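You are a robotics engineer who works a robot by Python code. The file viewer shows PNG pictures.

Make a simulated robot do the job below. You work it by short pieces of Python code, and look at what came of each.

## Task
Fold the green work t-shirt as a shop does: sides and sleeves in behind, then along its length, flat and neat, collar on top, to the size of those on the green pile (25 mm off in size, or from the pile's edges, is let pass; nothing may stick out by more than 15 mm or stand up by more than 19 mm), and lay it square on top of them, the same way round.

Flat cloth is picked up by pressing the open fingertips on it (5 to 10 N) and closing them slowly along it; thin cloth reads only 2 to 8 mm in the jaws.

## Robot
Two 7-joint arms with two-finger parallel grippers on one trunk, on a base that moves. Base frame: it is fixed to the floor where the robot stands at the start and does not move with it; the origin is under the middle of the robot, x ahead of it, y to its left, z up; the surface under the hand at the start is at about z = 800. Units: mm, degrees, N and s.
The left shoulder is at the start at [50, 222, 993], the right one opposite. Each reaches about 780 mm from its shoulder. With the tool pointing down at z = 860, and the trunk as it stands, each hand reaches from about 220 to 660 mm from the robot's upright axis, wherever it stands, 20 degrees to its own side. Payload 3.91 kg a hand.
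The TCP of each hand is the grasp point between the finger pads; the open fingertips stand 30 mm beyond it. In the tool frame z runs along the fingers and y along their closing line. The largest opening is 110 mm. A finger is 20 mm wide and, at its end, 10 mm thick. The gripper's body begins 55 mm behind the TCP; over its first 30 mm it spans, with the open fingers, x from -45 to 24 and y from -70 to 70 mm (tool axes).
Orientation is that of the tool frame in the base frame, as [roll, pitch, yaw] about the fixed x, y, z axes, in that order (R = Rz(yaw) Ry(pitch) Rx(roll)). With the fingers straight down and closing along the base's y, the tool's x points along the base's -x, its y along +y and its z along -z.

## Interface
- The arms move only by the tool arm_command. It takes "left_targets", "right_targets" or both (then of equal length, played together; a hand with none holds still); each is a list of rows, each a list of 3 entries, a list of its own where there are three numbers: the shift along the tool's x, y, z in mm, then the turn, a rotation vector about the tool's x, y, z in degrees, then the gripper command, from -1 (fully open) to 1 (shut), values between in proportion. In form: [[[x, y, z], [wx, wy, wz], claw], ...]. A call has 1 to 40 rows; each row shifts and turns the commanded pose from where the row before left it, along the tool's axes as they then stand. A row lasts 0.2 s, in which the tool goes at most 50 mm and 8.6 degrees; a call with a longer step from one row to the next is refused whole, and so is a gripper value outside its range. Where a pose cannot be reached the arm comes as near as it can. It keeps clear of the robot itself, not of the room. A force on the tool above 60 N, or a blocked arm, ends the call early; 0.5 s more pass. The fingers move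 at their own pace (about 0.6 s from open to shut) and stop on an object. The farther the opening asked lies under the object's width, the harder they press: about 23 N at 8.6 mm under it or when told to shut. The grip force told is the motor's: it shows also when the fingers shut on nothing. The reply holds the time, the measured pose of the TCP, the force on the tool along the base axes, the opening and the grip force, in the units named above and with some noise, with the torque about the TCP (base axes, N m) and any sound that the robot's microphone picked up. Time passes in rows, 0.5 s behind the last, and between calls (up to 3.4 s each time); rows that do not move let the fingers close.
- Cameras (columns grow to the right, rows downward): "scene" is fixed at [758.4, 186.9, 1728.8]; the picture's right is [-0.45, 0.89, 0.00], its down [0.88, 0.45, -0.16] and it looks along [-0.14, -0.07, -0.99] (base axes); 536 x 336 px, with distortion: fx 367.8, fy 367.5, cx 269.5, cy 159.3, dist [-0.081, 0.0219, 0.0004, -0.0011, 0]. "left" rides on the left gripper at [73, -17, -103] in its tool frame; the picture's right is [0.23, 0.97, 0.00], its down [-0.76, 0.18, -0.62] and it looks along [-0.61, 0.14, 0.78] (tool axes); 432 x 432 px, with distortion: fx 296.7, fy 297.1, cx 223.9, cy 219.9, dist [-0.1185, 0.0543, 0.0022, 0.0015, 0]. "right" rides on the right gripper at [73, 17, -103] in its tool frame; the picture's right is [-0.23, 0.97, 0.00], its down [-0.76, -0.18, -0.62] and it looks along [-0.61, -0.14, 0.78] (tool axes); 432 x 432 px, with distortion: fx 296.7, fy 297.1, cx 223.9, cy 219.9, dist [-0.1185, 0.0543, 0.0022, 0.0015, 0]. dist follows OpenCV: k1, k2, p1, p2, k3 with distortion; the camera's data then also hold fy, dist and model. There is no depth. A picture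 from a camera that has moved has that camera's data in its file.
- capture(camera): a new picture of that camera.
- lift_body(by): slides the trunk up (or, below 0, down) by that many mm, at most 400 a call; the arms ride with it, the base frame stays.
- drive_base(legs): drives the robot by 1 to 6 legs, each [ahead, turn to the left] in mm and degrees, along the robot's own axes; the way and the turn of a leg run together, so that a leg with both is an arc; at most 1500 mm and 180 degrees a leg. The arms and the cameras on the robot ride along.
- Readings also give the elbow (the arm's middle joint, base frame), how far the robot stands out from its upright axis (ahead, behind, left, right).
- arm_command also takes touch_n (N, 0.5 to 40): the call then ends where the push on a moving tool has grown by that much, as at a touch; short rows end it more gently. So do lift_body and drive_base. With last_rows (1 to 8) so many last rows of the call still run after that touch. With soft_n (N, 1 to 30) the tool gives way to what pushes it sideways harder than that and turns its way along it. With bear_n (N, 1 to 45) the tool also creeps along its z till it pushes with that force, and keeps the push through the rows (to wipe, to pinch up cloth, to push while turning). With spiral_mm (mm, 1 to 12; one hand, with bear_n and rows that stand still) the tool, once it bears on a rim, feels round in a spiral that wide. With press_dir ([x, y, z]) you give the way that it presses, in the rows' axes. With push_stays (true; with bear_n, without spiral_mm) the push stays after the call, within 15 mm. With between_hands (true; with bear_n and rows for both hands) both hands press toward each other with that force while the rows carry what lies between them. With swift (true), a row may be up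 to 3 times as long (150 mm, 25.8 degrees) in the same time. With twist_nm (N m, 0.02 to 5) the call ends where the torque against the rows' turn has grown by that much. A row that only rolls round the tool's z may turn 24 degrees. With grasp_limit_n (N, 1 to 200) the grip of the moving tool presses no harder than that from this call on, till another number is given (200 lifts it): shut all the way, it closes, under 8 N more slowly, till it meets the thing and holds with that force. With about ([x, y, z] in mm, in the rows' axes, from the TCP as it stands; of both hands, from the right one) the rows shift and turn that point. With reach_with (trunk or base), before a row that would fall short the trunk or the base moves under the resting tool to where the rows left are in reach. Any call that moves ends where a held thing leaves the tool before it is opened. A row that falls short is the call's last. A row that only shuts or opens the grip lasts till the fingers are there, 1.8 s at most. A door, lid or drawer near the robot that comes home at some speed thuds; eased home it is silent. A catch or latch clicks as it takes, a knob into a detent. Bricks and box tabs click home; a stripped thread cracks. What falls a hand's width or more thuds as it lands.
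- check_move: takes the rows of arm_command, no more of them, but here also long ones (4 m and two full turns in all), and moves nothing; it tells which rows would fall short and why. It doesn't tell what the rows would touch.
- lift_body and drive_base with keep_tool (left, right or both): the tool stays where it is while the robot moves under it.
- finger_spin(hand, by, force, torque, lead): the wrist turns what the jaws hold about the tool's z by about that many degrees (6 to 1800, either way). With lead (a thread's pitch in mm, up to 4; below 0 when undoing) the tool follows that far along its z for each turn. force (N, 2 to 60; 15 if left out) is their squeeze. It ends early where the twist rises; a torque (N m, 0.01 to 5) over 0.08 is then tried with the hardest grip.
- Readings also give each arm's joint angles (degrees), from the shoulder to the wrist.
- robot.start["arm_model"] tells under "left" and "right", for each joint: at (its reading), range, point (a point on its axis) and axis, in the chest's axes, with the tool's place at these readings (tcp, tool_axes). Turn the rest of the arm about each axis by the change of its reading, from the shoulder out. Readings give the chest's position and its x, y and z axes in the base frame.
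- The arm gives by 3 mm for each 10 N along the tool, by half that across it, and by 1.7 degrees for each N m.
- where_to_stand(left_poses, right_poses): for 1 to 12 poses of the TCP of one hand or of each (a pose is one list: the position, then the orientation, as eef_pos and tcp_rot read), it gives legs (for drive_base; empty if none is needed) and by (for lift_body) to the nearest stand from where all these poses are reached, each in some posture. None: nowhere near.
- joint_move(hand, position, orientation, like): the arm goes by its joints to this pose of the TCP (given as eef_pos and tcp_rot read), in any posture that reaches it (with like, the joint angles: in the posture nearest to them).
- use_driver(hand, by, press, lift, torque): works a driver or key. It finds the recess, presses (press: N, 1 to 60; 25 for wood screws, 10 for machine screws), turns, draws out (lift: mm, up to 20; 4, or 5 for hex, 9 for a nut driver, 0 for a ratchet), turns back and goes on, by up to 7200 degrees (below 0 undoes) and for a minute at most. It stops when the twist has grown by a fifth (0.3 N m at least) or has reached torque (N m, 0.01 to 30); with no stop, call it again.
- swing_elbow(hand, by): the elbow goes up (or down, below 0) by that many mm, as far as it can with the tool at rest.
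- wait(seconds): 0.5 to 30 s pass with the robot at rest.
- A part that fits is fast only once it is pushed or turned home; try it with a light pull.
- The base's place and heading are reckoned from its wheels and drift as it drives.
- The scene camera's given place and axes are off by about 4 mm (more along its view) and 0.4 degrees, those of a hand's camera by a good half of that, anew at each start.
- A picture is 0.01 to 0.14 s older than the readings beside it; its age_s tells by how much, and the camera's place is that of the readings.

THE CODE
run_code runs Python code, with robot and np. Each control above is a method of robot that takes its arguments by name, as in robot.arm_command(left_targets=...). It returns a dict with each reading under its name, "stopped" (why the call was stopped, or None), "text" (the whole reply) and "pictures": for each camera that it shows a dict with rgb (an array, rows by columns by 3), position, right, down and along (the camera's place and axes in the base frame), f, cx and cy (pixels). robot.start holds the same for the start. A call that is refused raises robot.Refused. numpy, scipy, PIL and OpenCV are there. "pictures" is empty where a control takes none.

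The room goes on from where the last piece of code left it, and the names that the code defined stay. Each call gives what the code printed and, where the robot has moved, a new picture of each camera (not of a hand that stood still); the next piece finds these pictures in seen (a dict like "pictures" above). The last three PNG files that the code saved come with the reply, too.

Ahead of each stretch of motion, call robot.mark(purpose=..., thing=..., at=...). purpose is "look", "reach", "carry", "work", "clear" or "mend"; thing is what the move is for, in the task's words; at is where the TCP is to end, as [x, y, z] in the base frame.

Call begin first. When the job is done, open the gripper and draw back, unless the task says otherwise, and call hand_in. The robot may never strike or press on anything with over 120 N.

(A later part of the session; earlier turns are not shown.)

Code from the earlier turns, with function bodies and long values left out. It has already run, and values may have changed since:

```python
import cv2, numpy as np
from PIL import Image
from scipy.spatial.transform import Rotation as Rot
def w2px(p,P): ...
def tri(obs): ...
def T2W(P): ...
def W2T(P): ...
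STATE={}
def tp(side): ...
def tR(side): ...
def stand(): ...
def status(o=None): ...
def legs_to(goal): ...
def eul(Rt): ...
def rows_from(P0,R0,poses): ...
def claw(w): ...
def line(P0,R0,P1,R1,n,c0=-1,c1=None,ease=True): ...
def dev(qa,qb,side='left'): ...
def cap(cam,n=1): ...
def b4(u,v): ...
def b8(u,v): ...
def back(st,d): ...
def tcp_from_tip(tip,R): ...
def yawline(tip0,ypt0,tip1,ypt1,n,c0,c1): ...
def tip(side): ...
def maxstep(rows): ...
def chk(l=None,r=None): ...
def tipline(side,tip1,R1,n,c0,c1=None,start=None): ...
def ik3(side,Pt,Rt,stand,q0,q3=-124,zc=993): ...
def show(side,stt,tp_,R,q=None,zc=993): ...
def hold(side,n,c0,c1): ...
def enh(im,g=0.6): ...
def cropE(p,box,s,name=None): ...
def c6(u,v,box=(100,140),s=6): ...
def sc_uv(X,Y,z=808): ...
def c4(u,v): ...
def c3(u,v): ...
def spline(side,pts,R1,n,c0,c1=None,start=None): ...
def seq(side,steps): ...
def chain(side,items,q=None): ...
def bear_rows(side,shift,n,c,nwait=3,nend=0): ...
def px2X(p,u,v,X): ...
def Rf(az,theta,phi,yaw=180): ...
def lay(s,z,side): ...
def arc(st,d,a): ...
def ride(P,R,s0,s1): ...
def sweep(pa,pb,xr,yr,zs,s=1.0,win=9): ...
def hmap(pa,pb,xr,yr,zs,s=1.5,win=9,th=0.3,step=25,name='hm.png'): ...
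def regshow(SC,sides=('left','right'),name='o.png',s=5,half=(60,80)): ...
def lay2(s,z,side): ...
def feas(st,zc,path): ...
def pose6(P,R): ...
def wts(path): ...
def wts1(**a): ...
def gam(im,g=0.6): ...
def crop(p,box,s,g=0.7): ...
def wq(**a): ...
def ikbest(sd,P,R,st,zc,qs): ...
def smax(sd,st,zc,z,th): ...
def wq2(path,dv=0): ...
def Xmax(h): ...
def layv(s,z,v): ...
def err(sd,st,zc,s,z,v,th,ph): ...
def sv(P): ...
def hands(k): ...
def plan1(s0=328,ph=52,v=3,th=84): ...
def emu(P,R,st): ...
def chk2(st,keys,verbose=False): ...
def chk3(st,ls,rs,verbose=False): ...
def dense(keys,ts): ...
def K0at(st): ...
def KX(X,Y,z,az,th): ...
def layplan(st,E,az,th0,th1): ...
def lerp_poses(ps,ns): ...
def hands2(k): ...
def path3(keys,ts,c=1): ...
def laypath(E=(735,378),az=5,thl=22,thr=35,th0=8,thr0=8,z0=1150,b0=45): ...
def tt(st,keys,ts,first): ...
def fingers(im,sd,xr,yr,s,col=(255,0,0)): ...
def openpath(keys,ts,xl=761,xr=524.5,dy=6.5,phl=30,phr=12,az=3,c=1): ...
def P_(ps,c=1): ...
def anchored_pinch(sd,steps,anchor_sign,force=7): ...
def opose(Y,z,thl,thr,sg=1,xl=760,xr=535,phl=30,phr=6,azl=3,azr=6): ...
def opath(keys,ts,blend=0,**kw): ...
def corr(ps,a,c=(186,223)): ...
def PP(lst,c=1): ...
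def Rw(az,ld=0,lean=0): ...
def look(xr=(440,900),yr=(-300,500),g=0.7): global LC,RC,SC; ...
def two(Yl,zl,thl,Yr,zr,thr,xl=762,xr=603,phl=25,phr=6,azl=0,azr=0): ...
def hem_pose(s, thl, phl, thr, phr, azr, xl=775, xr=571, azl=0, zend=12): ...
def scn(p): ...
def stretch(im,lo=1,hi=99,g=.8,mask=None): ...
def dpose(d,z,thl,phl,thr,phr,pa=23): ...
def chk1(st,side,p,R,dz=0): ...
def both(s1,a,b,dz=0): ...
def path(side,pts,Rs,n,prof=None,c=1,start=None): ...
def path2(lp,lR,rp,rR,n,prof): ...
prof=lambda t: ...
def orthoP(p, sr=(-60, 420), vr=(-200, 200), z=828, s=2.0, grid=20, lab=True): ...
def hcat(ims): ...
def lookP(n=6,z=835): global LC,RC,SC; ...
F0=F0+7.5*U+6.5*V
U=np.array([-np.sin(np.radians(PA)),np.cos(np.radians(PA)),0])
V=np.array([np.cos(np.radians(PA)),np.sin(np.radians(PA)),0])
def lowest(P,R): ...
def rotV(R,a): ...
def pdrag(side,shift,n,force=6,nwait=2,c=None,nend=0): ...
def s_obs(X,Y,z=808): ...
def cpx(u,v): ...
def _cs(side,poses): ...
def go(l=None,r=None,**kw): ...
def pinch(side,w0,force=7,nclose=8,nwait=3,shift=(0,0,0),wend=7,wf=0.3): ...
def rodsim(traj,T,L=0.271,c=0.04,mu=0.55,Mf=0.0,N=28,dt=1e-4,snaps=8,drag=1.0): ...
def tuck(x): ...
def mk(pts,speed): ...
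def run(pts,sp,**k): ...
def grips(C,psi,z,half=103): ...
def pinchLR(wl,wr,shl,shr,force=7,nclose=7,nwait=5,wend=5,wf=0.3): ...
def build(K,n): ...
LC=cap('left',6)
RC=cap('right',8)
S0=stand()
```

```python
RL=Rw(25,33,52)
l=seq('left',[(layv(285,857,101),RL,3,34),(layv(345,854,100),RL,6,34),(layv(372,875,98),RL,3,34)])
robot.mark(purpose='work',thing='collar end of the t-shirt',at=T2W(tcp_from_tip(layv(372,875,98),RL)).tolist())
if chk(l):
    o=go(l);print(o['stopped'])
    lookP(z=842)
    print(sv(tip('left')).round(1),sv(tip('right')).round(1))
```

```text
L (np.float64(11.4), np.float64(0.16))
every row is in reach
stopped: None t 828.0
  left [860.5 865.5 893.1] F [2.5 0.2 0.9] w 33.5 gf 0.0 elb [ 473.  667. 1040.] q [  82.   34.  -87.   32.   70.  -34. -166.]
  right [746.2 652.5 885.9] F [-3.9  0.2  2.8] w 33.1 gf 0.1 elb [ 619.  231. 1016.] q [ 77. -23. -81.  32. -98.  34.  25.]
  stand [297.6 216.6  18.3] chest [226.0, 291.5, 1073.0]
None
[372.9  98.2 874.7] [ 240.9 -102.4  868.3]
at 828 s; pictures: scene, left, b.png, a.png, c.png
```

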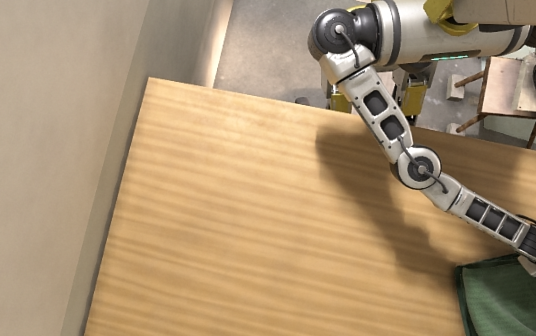

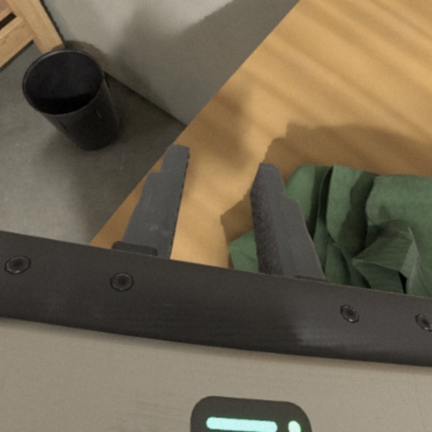

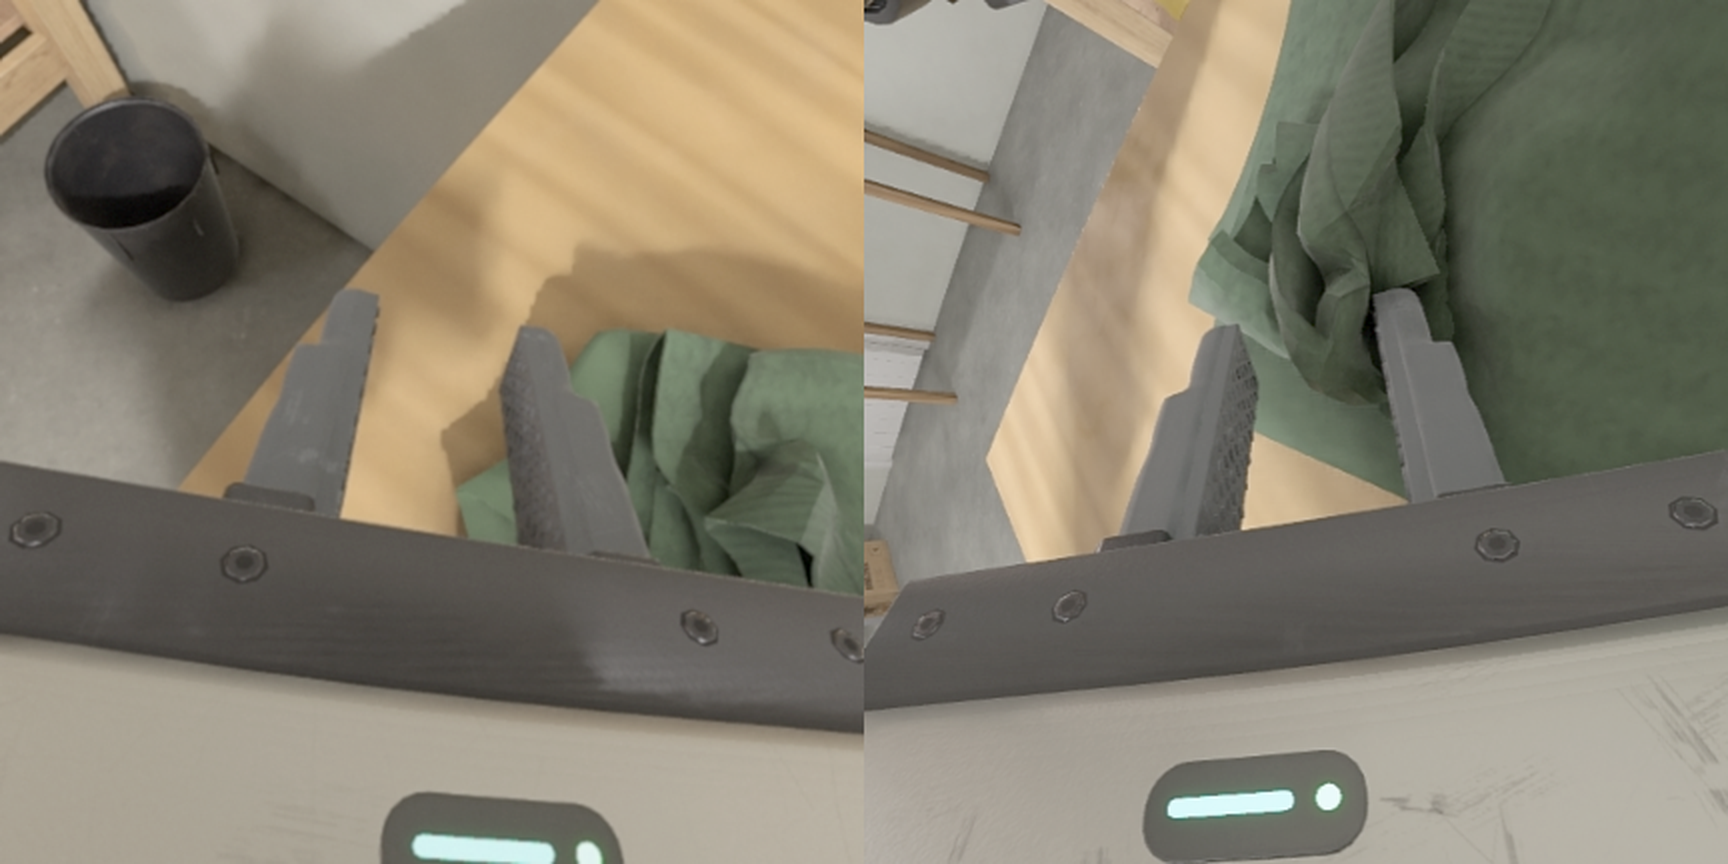

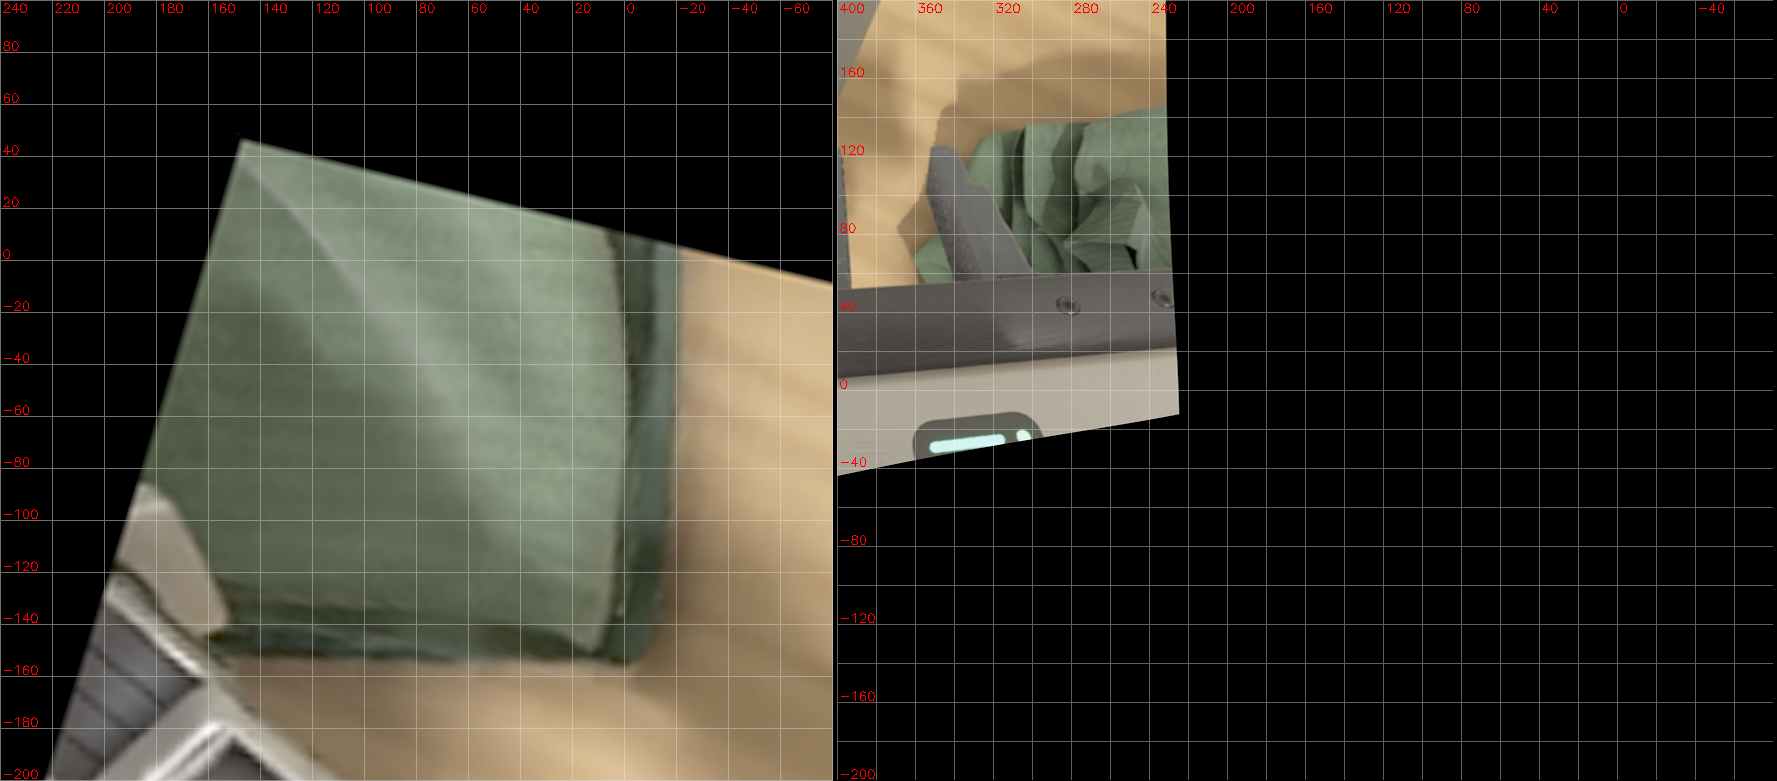

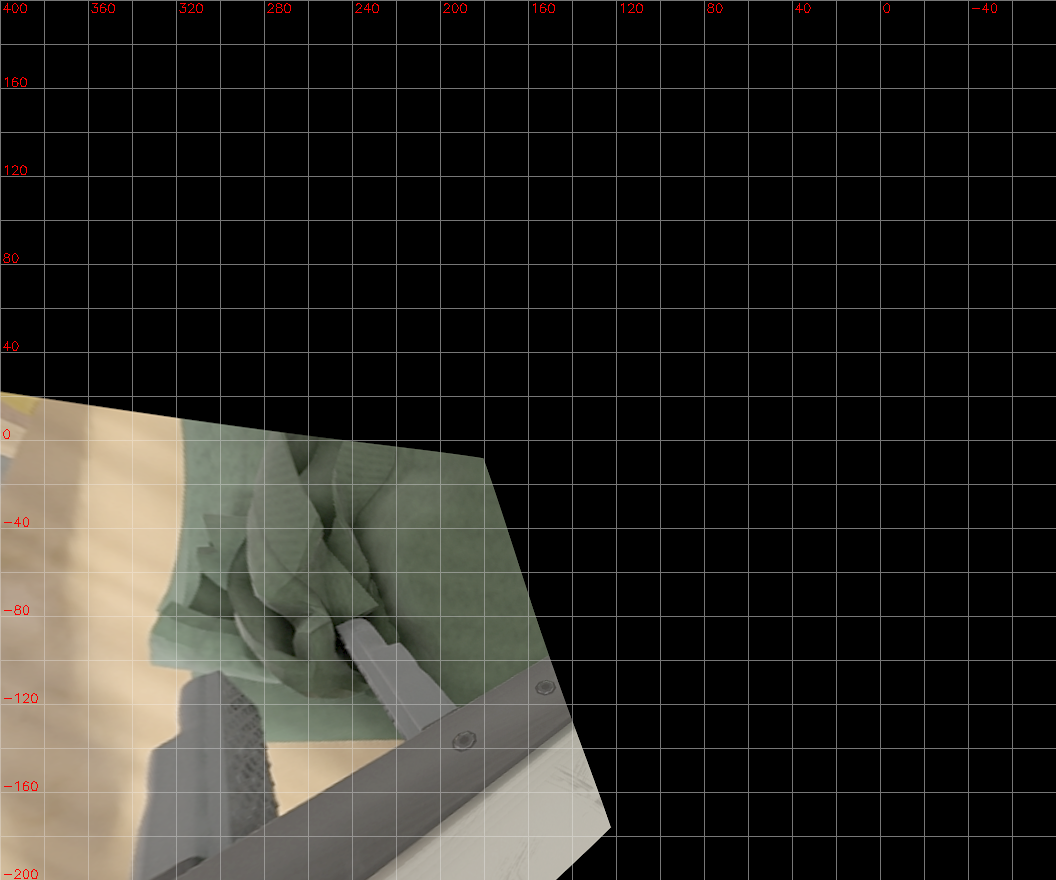

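```python
def campose(side,t,R):
    P=tcp_from_tip(t,R);sg=-1 if side=='left' else 1
    ref=LC if side=='left' else RC
    Rn=tR(side);Pn=tp(side);M=Rot.from_euler('z',16.2,degrees=True).as_matrix()
    loc=lambda w:Rn.T@(M.T@np.array(w))
    q=dict(ref);q['position']=T2W(P+R@(Rn.T@(W2T(ref['position'])-Pn)))
    for k in('right','down','along'): q[k]=M@(R@loc(ref[k]))
    return q
PTS={'fn':(0,-137),'ff':(0,137),'sn':(330,-137),'sf':(330,137),'nn':(351,-70),'nf':(351,70),'mid':(170,0),'mn':(170,-137),'mf':(170,137)}
def cover(side,t,R):
    q=campose(side,t,R);print(side,'cam',sv(W2T(q['position'])).round(),{k:tuple(int(x) for x in w2px(q,T2W(layv(s,845,v))[None])[0]) for k,(s,v) in PTS.items()})
cover('left',tip('left'),tR('left'))
for t,R in [(layv(250,1020,-40),Rw(24,24,42)),(layv(230,1040,-50),Rw(24,24,45)),(layv(260,1000,-70),Rw(24,24,50))]:
    cover('left',t,R);print(chk1(stand(),'left',t,R))
for t,R in [(layv(100,930,-200),Rw(50,70,58)),(layv(60,950,-210),Rw(55,70,55)),(layv(80,900,-230),Rw(50,62,68))]:
    cover('right',t,R);print(chk1(stand(),'right',t,R))
```

```text
left cam [ 370.   38. 1016.] {'fn': (-10000, -10000), 'ff': (-10000, -10000), 'sn': (-10000, -10000), 'sf': (296, 151), 'nn': (191, 512), 'nf': (245, 244), 'mid': (535, 435), 'mn': (-10000, -10000), 'mf': (515, 207)}
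left cam [ 267.  -75. 1169.] {'fn': (385, 321), 'ff': (410, 111), 'sn': (108, 281), 'sf': (159, 42), 'nn': (101, 215), 'nf': (128, 92), 'mid': (274, 184), 'mn': (254, 304), 'mf': (291, 76)}
(0, '')
left cam [ 247.  -93. 1187.] {'fn': (364, 316), 'ff': (382, 116), 'sn': (94, 276), 'sf': (145, 54), 'nn': (87, 213), 'nf': (115, 99), 'mid': (252, 184), 'mn': (234, 298), 'mf': (268, 83)}
(0, '')
left cam [ 276. -126. 1143.] {'fn': (412, 322), 'ff': (413, 110), 'sn': (113, 278), 'sf': (169, 43), 'nn': (107, 207), 'nf': (138, 87), 'mid': (287, 177), 'mn': (273, 303), 'mf': (297, 76)}
(0, '')
right cam [  15. -226. 1053.] {'fn': (458, 173), 'ff': (-10000, -10000), 'sn': (127, 102), 'sf': (221, -89), 'nn': (140, 53), 'nf': (187, -39), 'mid': (294, -4), 'mn': (236, 122), 'mf': (354, -139)}
(0, '')
right cam [ -15. -234. 1080.] {'fn': (384, 162), 'ff': (-10000, -10000), 'sn': (112, 82), 'sf': (209, -96), 'nn': (126, 36), 'nf': (175, -50), 'mid': (269, -1), 'mn': (209, 109), 'mf': (327, -115)}
(0, '')
right cam [  -5. -287. 1012.] {'fn': (429, 122), 'ff': (-10000, -10000), 'sn': (110, 99), 'sf': (211, -37), 'nn': (128, 61), 'nf': (179, -6), 'mid': (271, 8), 'mn': (213, 104), 'mf': (316, -66)}
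(32.0, 'joint 5 at its end (1 is at ')
at 828 s; pictures: scene
```

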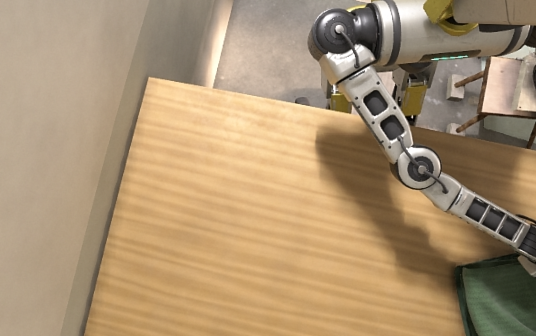

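```python
tL=layv(255,1025,-105);RLv=Rw(24,24,45);tRv=layv(105,930,-195);RRv=Rw(50,68,62)
cover('left',tL,RLv);cover('right',tRv,RRv)
l=spline('left',[layv(350,950,40),tL],RLv,12,claw(34),claw(100))
r=spline('right',[tip('right')-45*tR('right')[:,2],tRv],RRv,12,claw(33),claw(33))
if chk(l,r):
    robot.mark(purpose='look',thing='collar end of the t-shirt',at=T2W(tcp_from_tip(tL,RLv)).tolist())
    o=go(l,r);print(o['stopped'])
    lookP(z=845)
    LC1,RC1=LC,RC
```

```text
left cam [ 272. -148. 1172.] {'fn': (393, 276), 'ff': (407, 80), 'sn': (124, 230), 'sf': (174, 13), 'nn': (117, 167), 'nf': (145, 55), 'mid': (282, 142), 'mn': (266, 255), 'mf': (295, 45)}
right cam [  17. -231. 1049.] {'fn': (465, 190), 'ff': (-10000, -10000), 'sn': (131, 118), 'sf': (227, -53), 'nn': (146, 72), 'nf': (194, -12), 'mid': (297, 19), 'mn': (239, 139), 'mf': (350, -89)}
L (np.float64(27.9), np.float64(0.97))
R (np.float64(17.7), np.float64(1.88))
every row is in reach
stopped: None t 831.1
  left [ 723.6  679.5 1046.6] F [2.3 1.2 1.1] w 99.5 gf 0.1 elb [ 342.  733. 1114.] q [ 103.   62.  -87.  106.   65.  -74. -128.]
  right [709.9 490.1 942.8] F [-1.5  0.7 -0.8] w 33.5 gf 0.1 elb [ 708.   53. 1034.] q [  81.   16.  -89.  104. -148.   47.   77.]
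  stand [297.6 216.6  18.3] chest [226.2, 291.9, 1076.9]
None
at 831 s; pictures: scene, right, left, b.png, a.png, c.png
```

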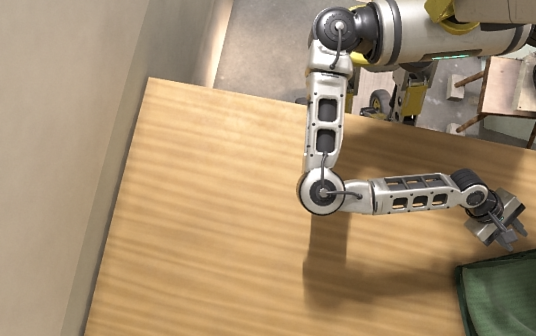

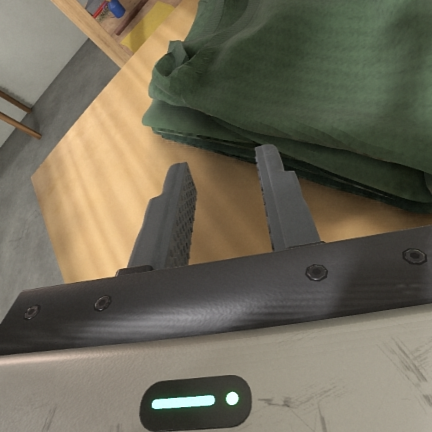

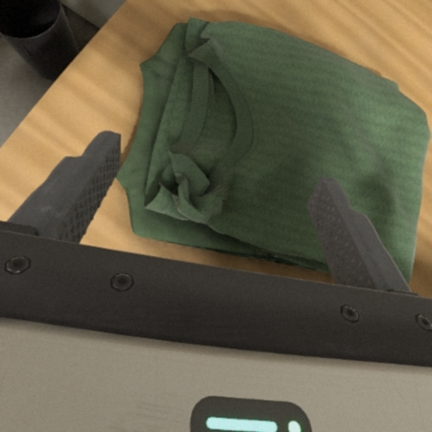

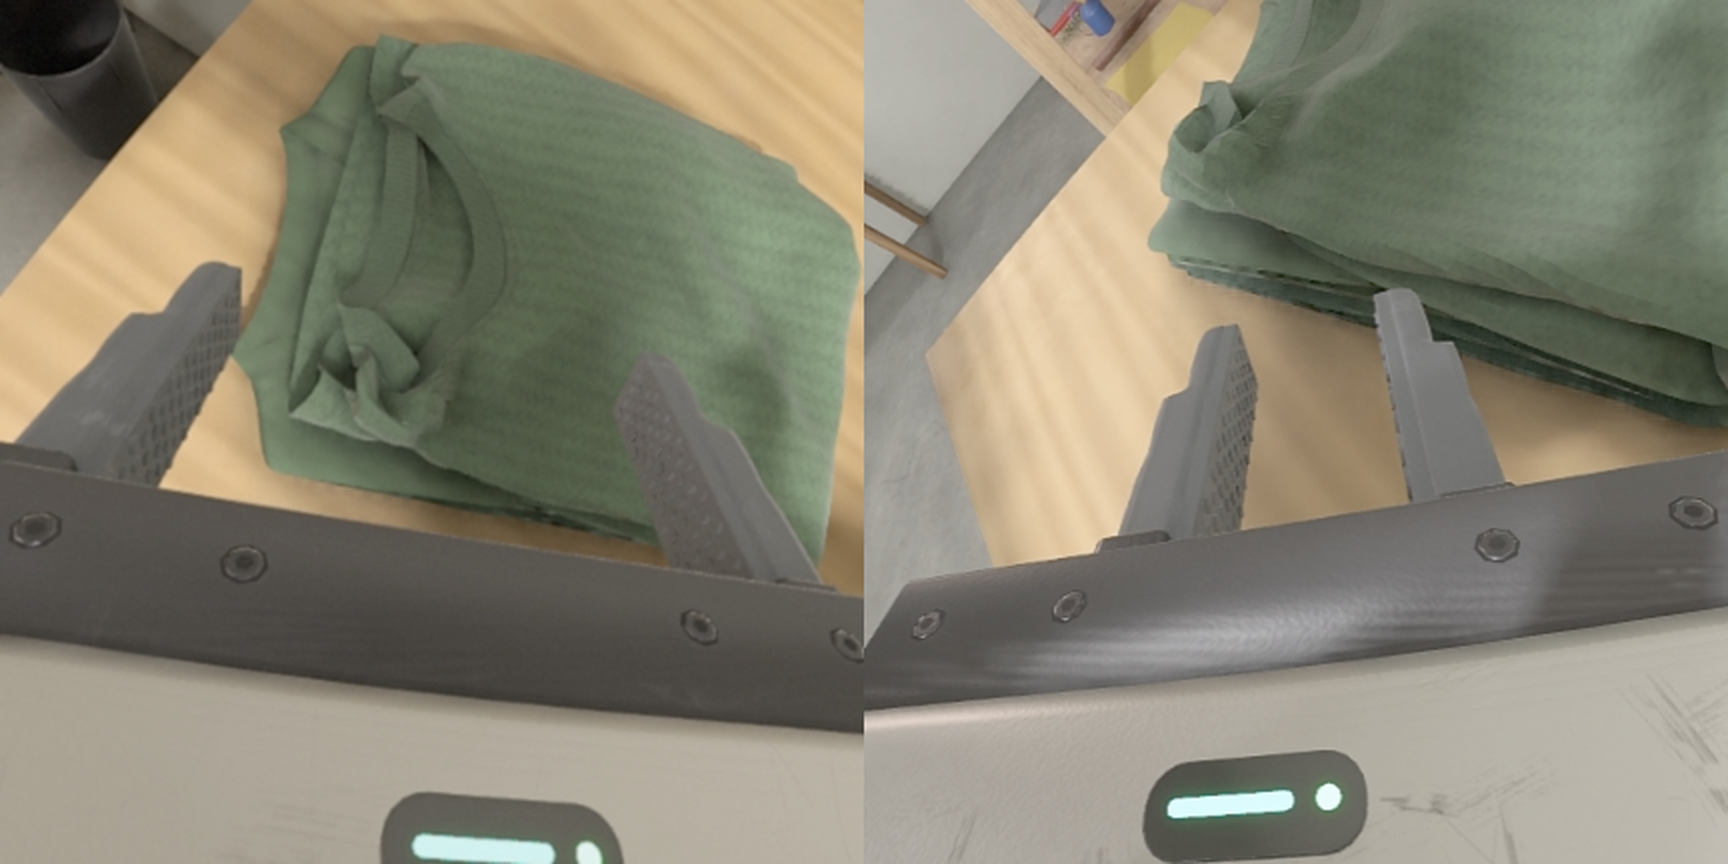

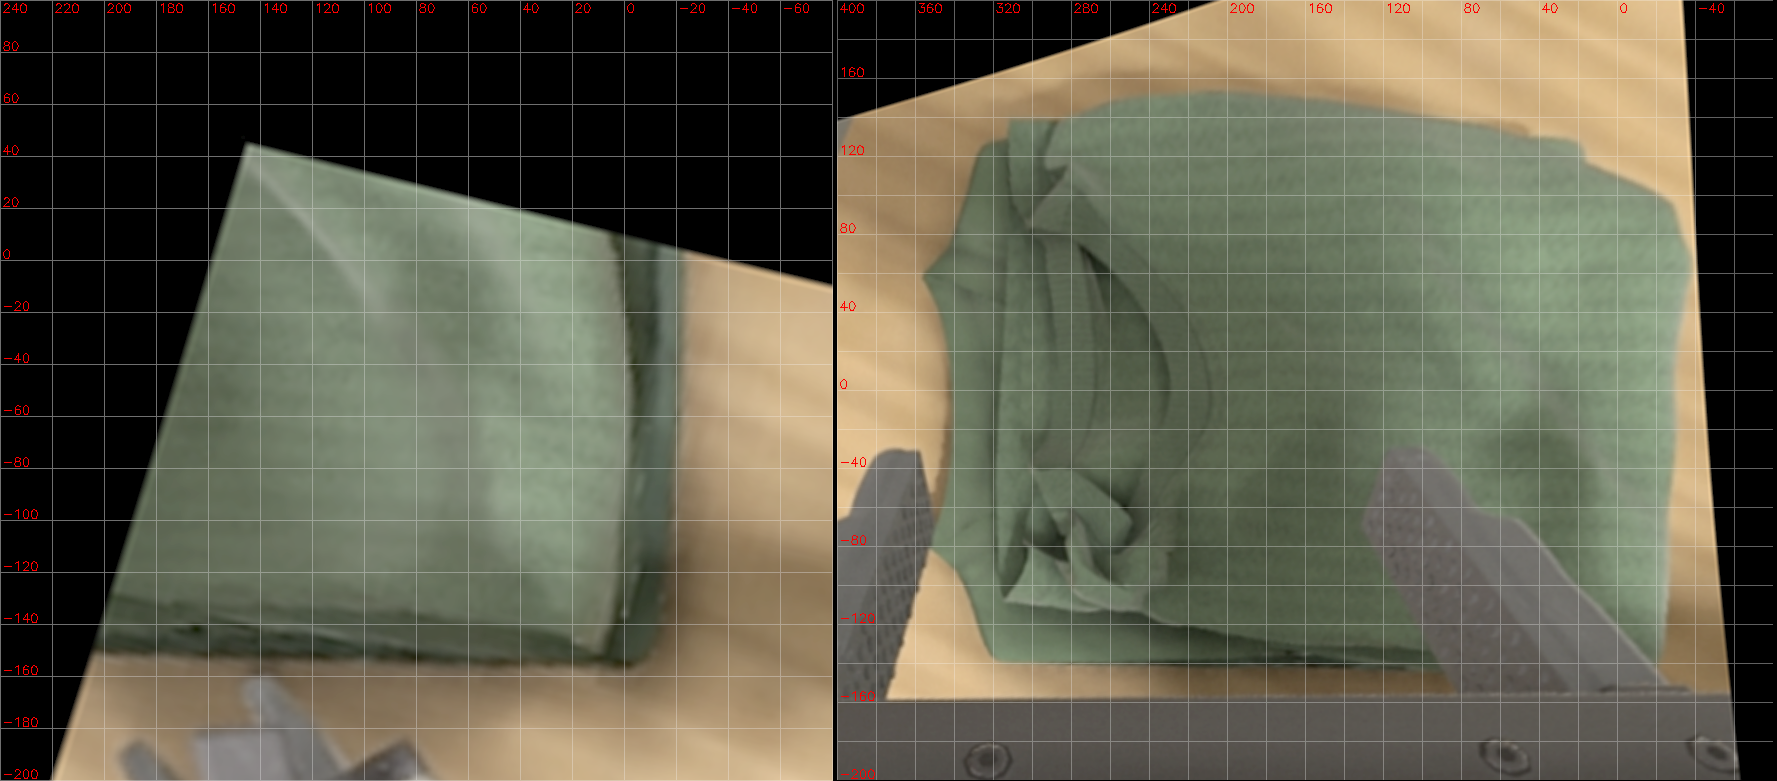

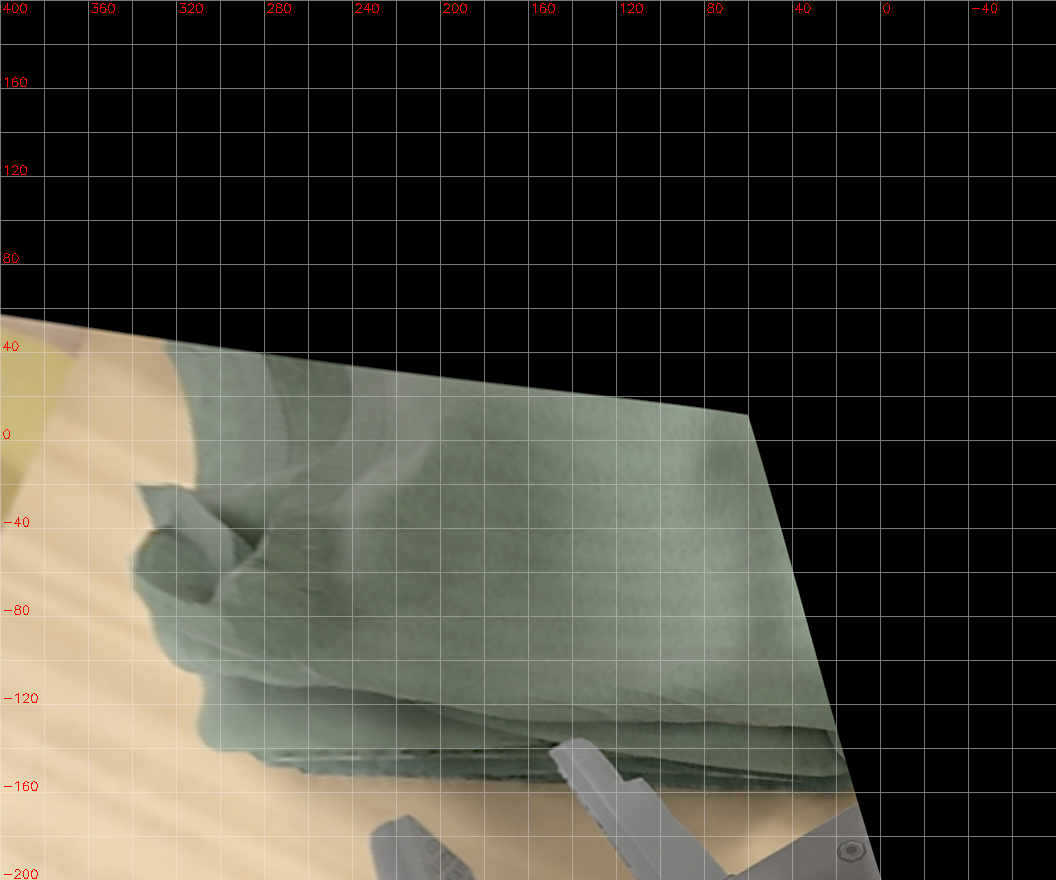

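```python
LC=cap('left',16);RC=cap('right',16);SC=cap('scene',16);LC1,RC1,SC1=LC,RC,SC
Image.fromarray(enh(LC['rgb'][0:290,100:432],.8)).resize((1494,1305),Image.LANCZOS).save('a.png')
Image.fromarray(enh(RC['rgb'][0:230,130:432],.7)).resize((1510,1150),Image.LANCZOS).save('b.png')
Image.fromarray(enh(SC['rgb'][235:336,435:536],.7)).resize((1010,1010),Image.LANCZOS).save('c.png')
```

```text
at 831 s; pictures: a.png, b.png, c.png
```

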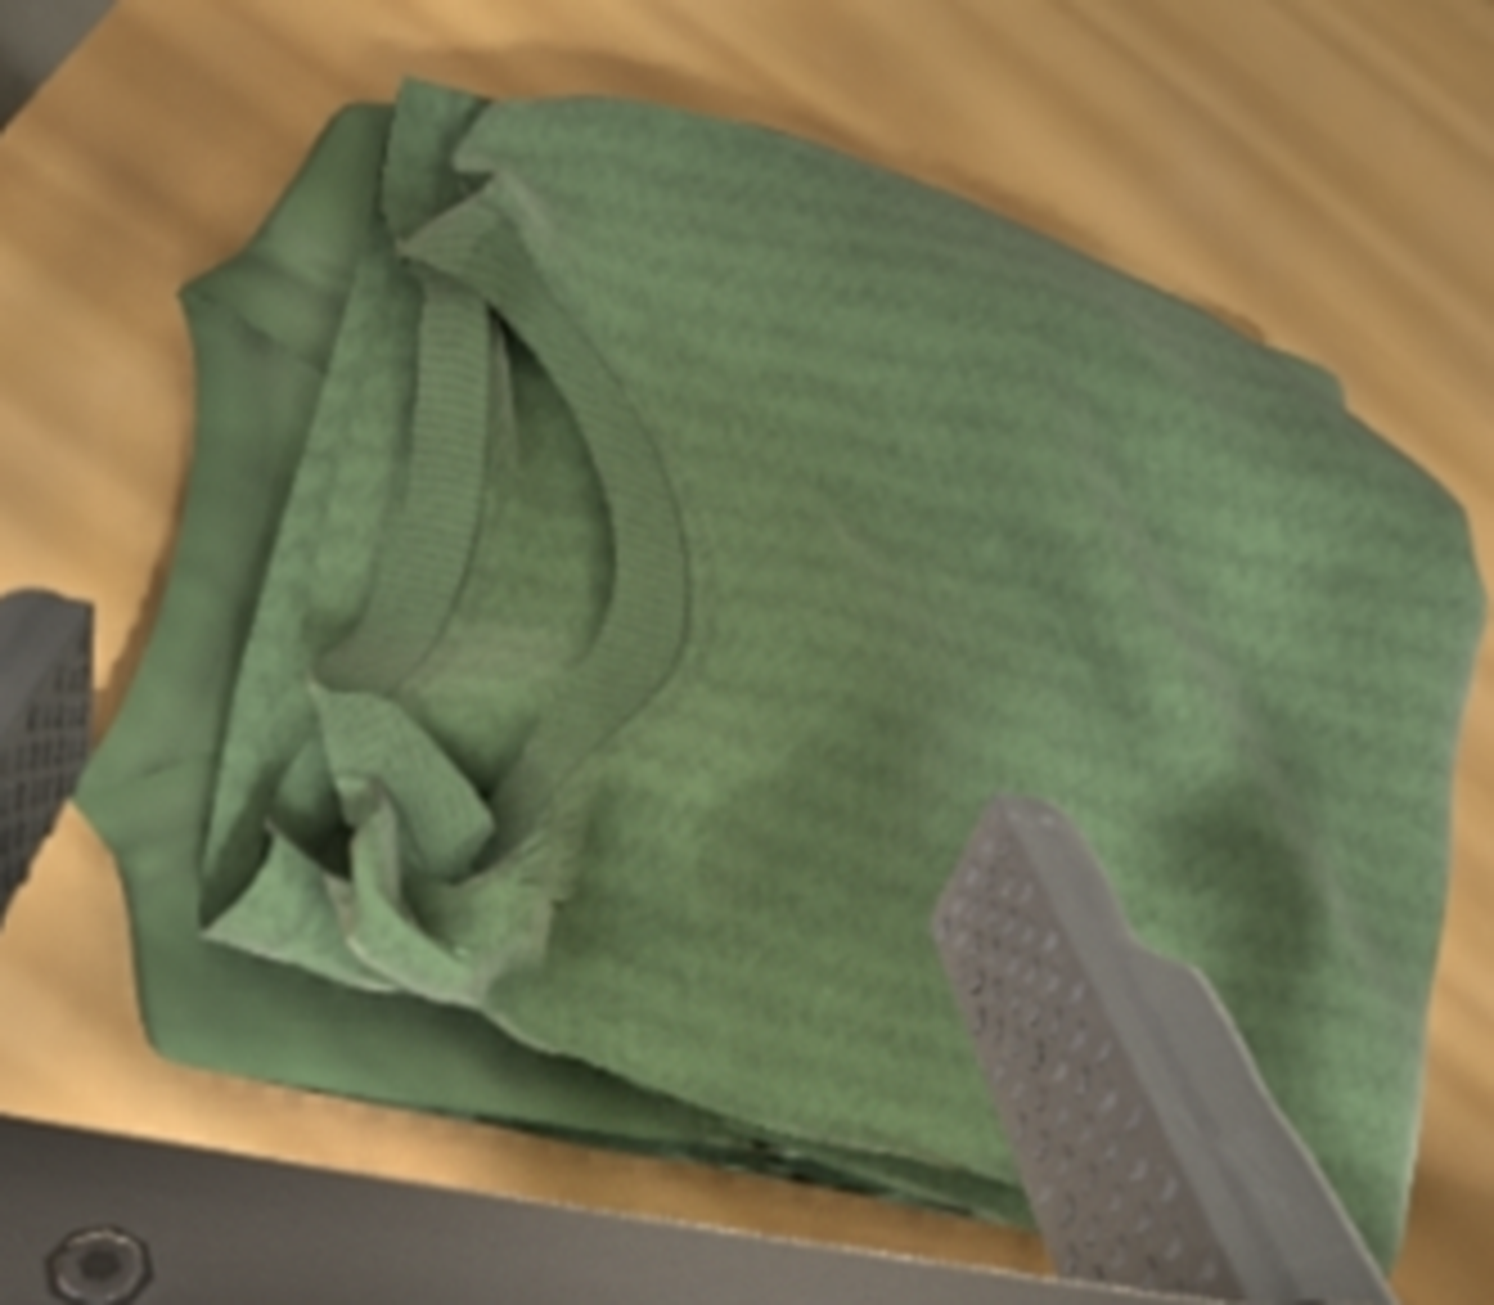

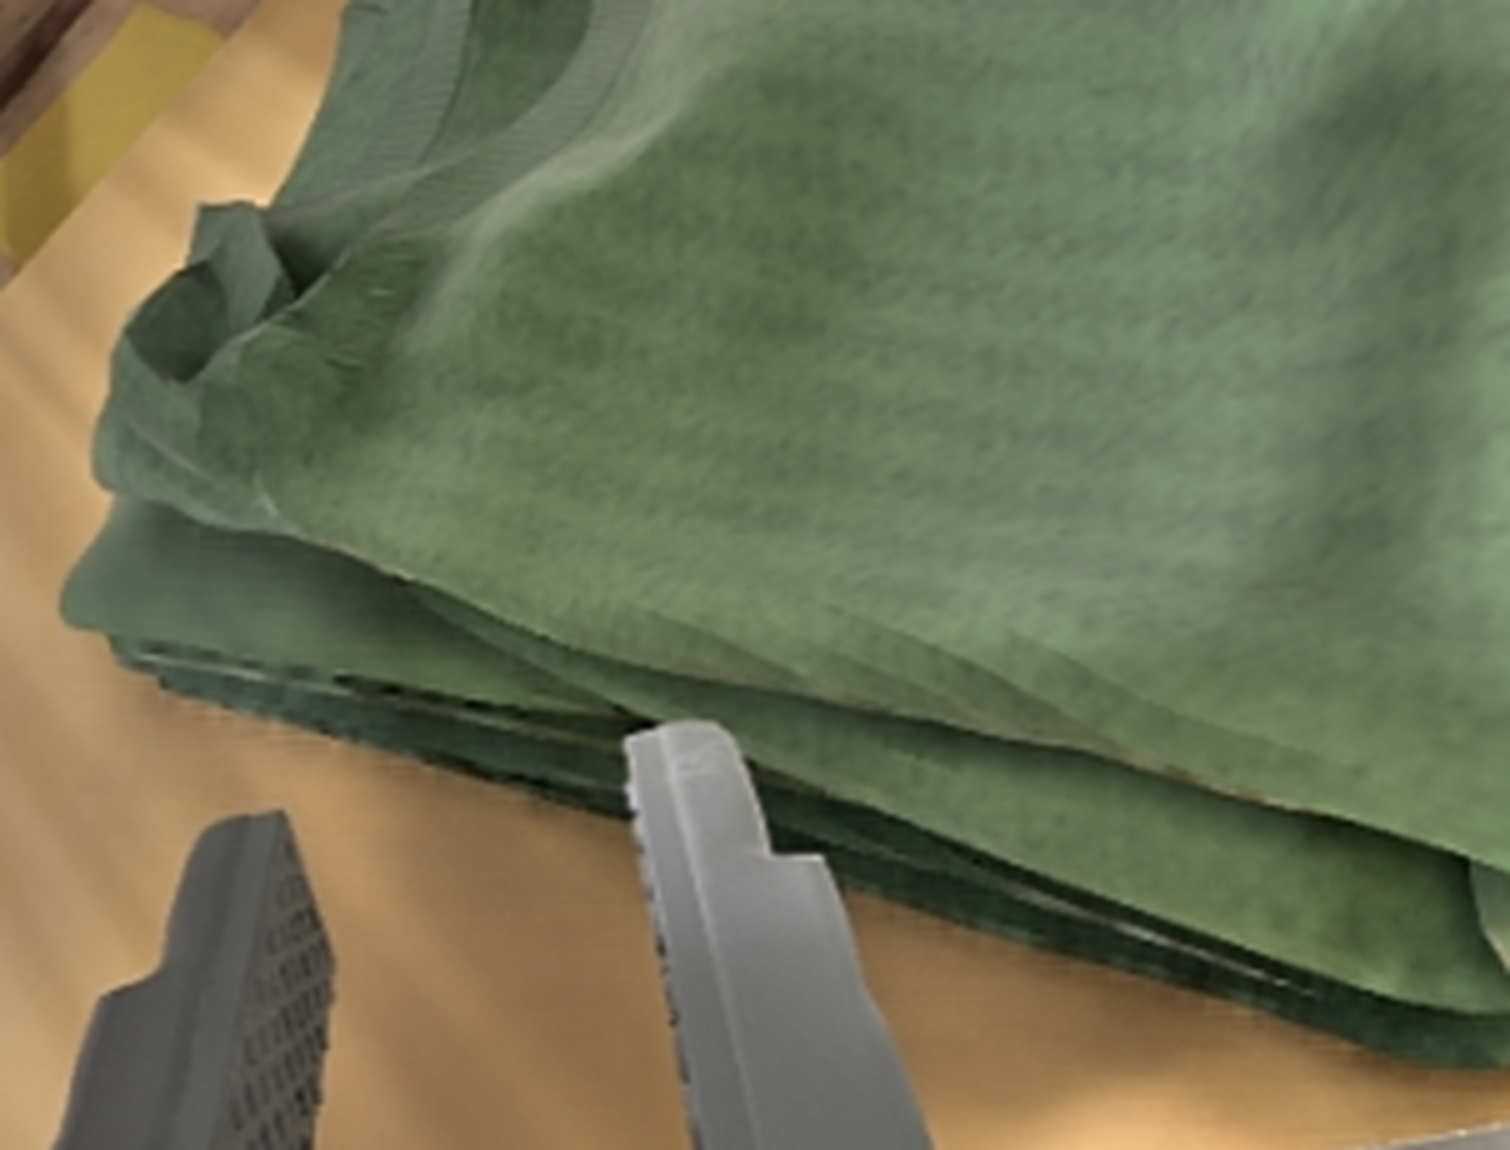

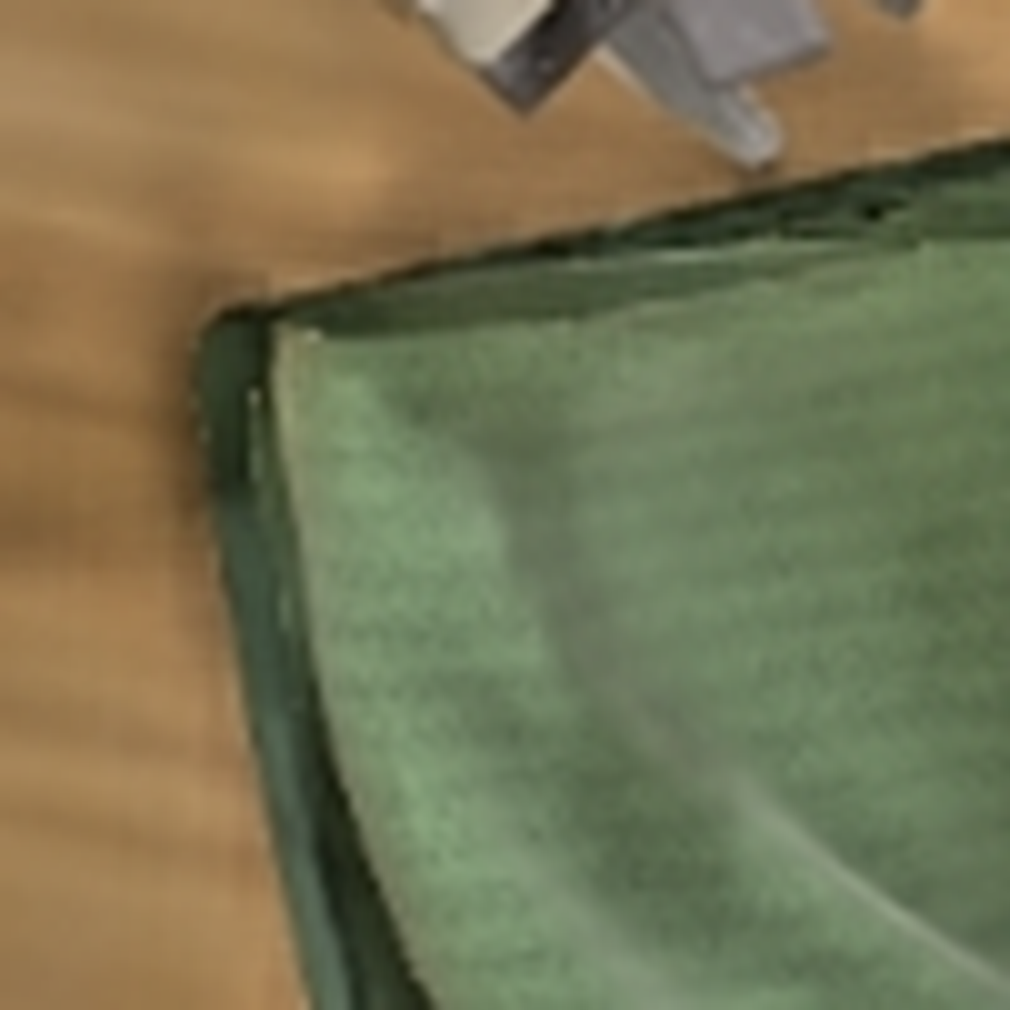

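```python
from scipy import ndimage as ndi
M16=Rot.from_euler('z',16.2,degrees=True).as_matrix()
def warpP(p,g,sr,vr,z,s):
    ss=np.arange(sr[1],sr[0],-1/s);vv=np.arange(vr[1],vr[0],-1/s);S,Vv=np.meshgrid(ss,vv)
    P=F0+S[...,None]*U+Vv[...,None]*V+np.array([0,0,z]);uv=w2px(p,P.reshape(-1,3)@M16.T).reshape(S.shape+(2,)).astype(np.float32)
    ok=(uv[...,0]>1)&(uv[...,1]>1)&(uv[...,0]<g.shape[1]-2)&(uv[...,1]<g.shape[0]-2)
    return cv2.remap(g,uv[...,0],uv[...,1],cv2.INTER_CUBIC),ok
def sweepP(pa,pb,sr=(-40,380),vr=(-170,170),zs=np.arange(815,900,1.5),s=1.0,sig=7,lo=1.0,hi=4.0):
    ga,gb=[np.log(p['rgb'].astype(np.float32).mean(2)+5) for p in(pa,pb)];Cs=[]
    for z in zs:
        a,oa=warpP(pa,ga,sr,vr,z,s);b,ob=warpP(pb,gb,sr,vr,z,s)
        f=lambda x:np.clip(ndi.gaussian_filter(x,lo*s)-ndi.gaussian_filter(x,hi*s),-.03,.03)
        a,b=f(a),f(b);G=lambda x:ndi.gaussian_filter(x,sig*s)
        c=G(a*b)/np.sqrt(G(a*a)*G(b*b)+1e-12);c[~(oa&ob)]=-1;Cs.append(c)
    Cs=np.array(Cs);return zs[Cs.argmax(0)],Cs.max(0)
def showP(Z,C,sr=(-40,380),vr=(-170,170),s=1.0,th=.4,k=2.2,z0=829):
    col=cv2.applyColorMap((np.clip((Z-z0+5)/65,0,1)*255).astype(np.uint8),cv2.COLORMAP_JET)[...,::-1].copy();col[C<th]=0
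    col=cv2.resize(col,None,fx=k/s,fy=k/s,interpolation=cv2.INTER_NEAREST)
    for a in range(int(np.ceil(sr[0]/20))*20+20,sr[1],20):
        cv2.putText(col,str(a),(int((sr[1]-a)*k)-12,10),0,.38,(255,255,255),1)
        for b in range(int(np.ceil(vr[0]/20))*20+20,vr[1],20):
            r=int((vr[1]-b)*s);c=int((sr[1]-a)*s)
            if C[r,c]>th: cv2.putText(col,str(int(Z[r,c]-z0)),(int(c*k/s)-8,int(r*k/s)+4),0,.42,(0,0,0),1)
    for b in range(int(np.ceil(vr[0]/20))*20+20,vr[1],20): cv2.putText(col,str(b),(0,int((vr[1]-b)*k)+4),0,.38,(255,255,255),1)
    return col
Z,C=sweepP(LC1,RC1);a=showP(Z,C)
Z2,C2=sweepP(LC1,scn(SC1),lo=1.5,hi=6,sig=9);b=showP(Z2,C2)
Image.fromarray(np.hstack([a,b])).save('a.png')
A=lambda x,y:(LC1,100+x/4.5-.5,y/4.5-.5);B=lambda x,y:(RC1,130+x/5-.5,y/5-.5)
for nm,o in {'near back-band tip':[A(312,672),B(200,205)],'near neck tip':[A(495,828),B(297,295)],'pile corner':[A(160,1055),B(70,620)]}.items():
    P,e=tri(o);print(nm,sv(W2T(P)).round(),np.round(e,1))
```

```text
near back-band tip [299. -46. 870.] [0.1 0.1]
near neck tip [250. -74. 872.] [0.6 0.6]
pile corner [ 320. -136.  833.] [1.8 1.8]
at 831 s; pictures: a.png
```

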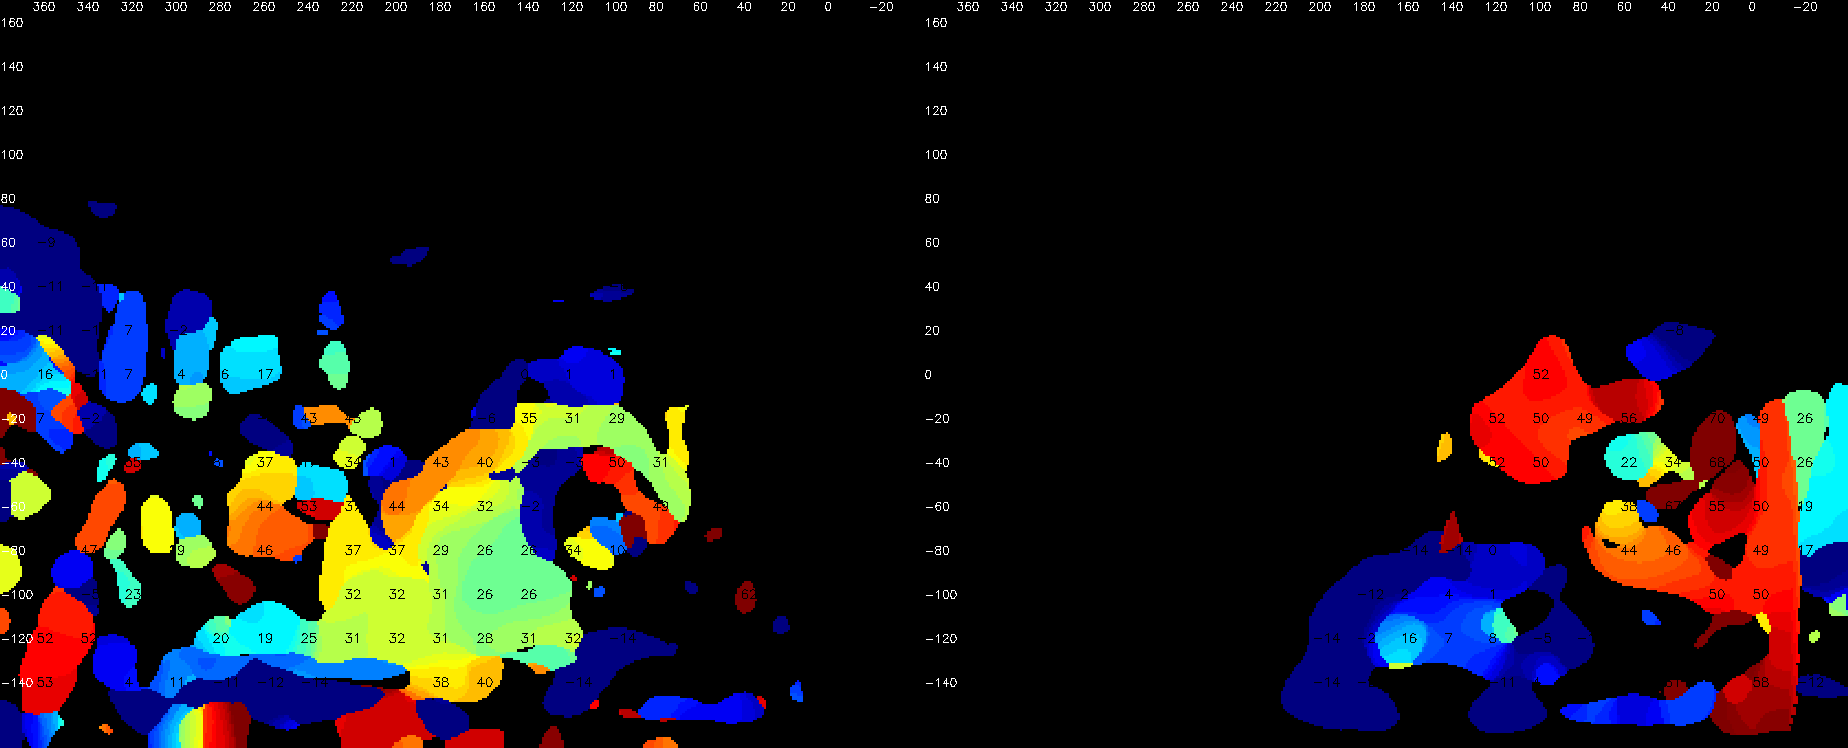

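```python
S0=stand()
for s,v in [(20,-110),(20,-25),(25,0),(25,40),(25,70)]:
    print('R',s,v,[chk1(S0,'right',layv(s,848,v),Rw(az,ld,le))[0] for az,ld,le in [(30,40,25),(30,40,40),(28,34,52),(24,24,58)]])
for s,v in [(20,20),(20,70),(20,115),(120,115),(220,115)]:
    print('L',s,v,[chk1(S0,'left',layv(s,848,v),Rw(az,ld,le))[0] for az,ld,le in [(24,15,25),(24,15,40),(22,18,52),(24,24,58)]])
```

```text
R 20 -110 [0, 0, 0, 0]
R 20 -25 [11.0, 0, 0, 0]
R 25 0 [32.0, 0, 0, 0]
R 25 40 [65.0, 31.0, 5.0, 7.0]
R 25 70 [91.0, 59.0, 36.0, 34.0]
L 20 20 [0, 0, 0, 12.0]
L 20 70 [55.0, 5.0, 0, 0]
L 20 115 [101.0, 56.0, 27.0, 27.0]
L 120 115 [74.0, 30.0, 0, 0]
L 220 115 [67.0, 25.0, 0, 0]
at 831 s; pictures: scene
```

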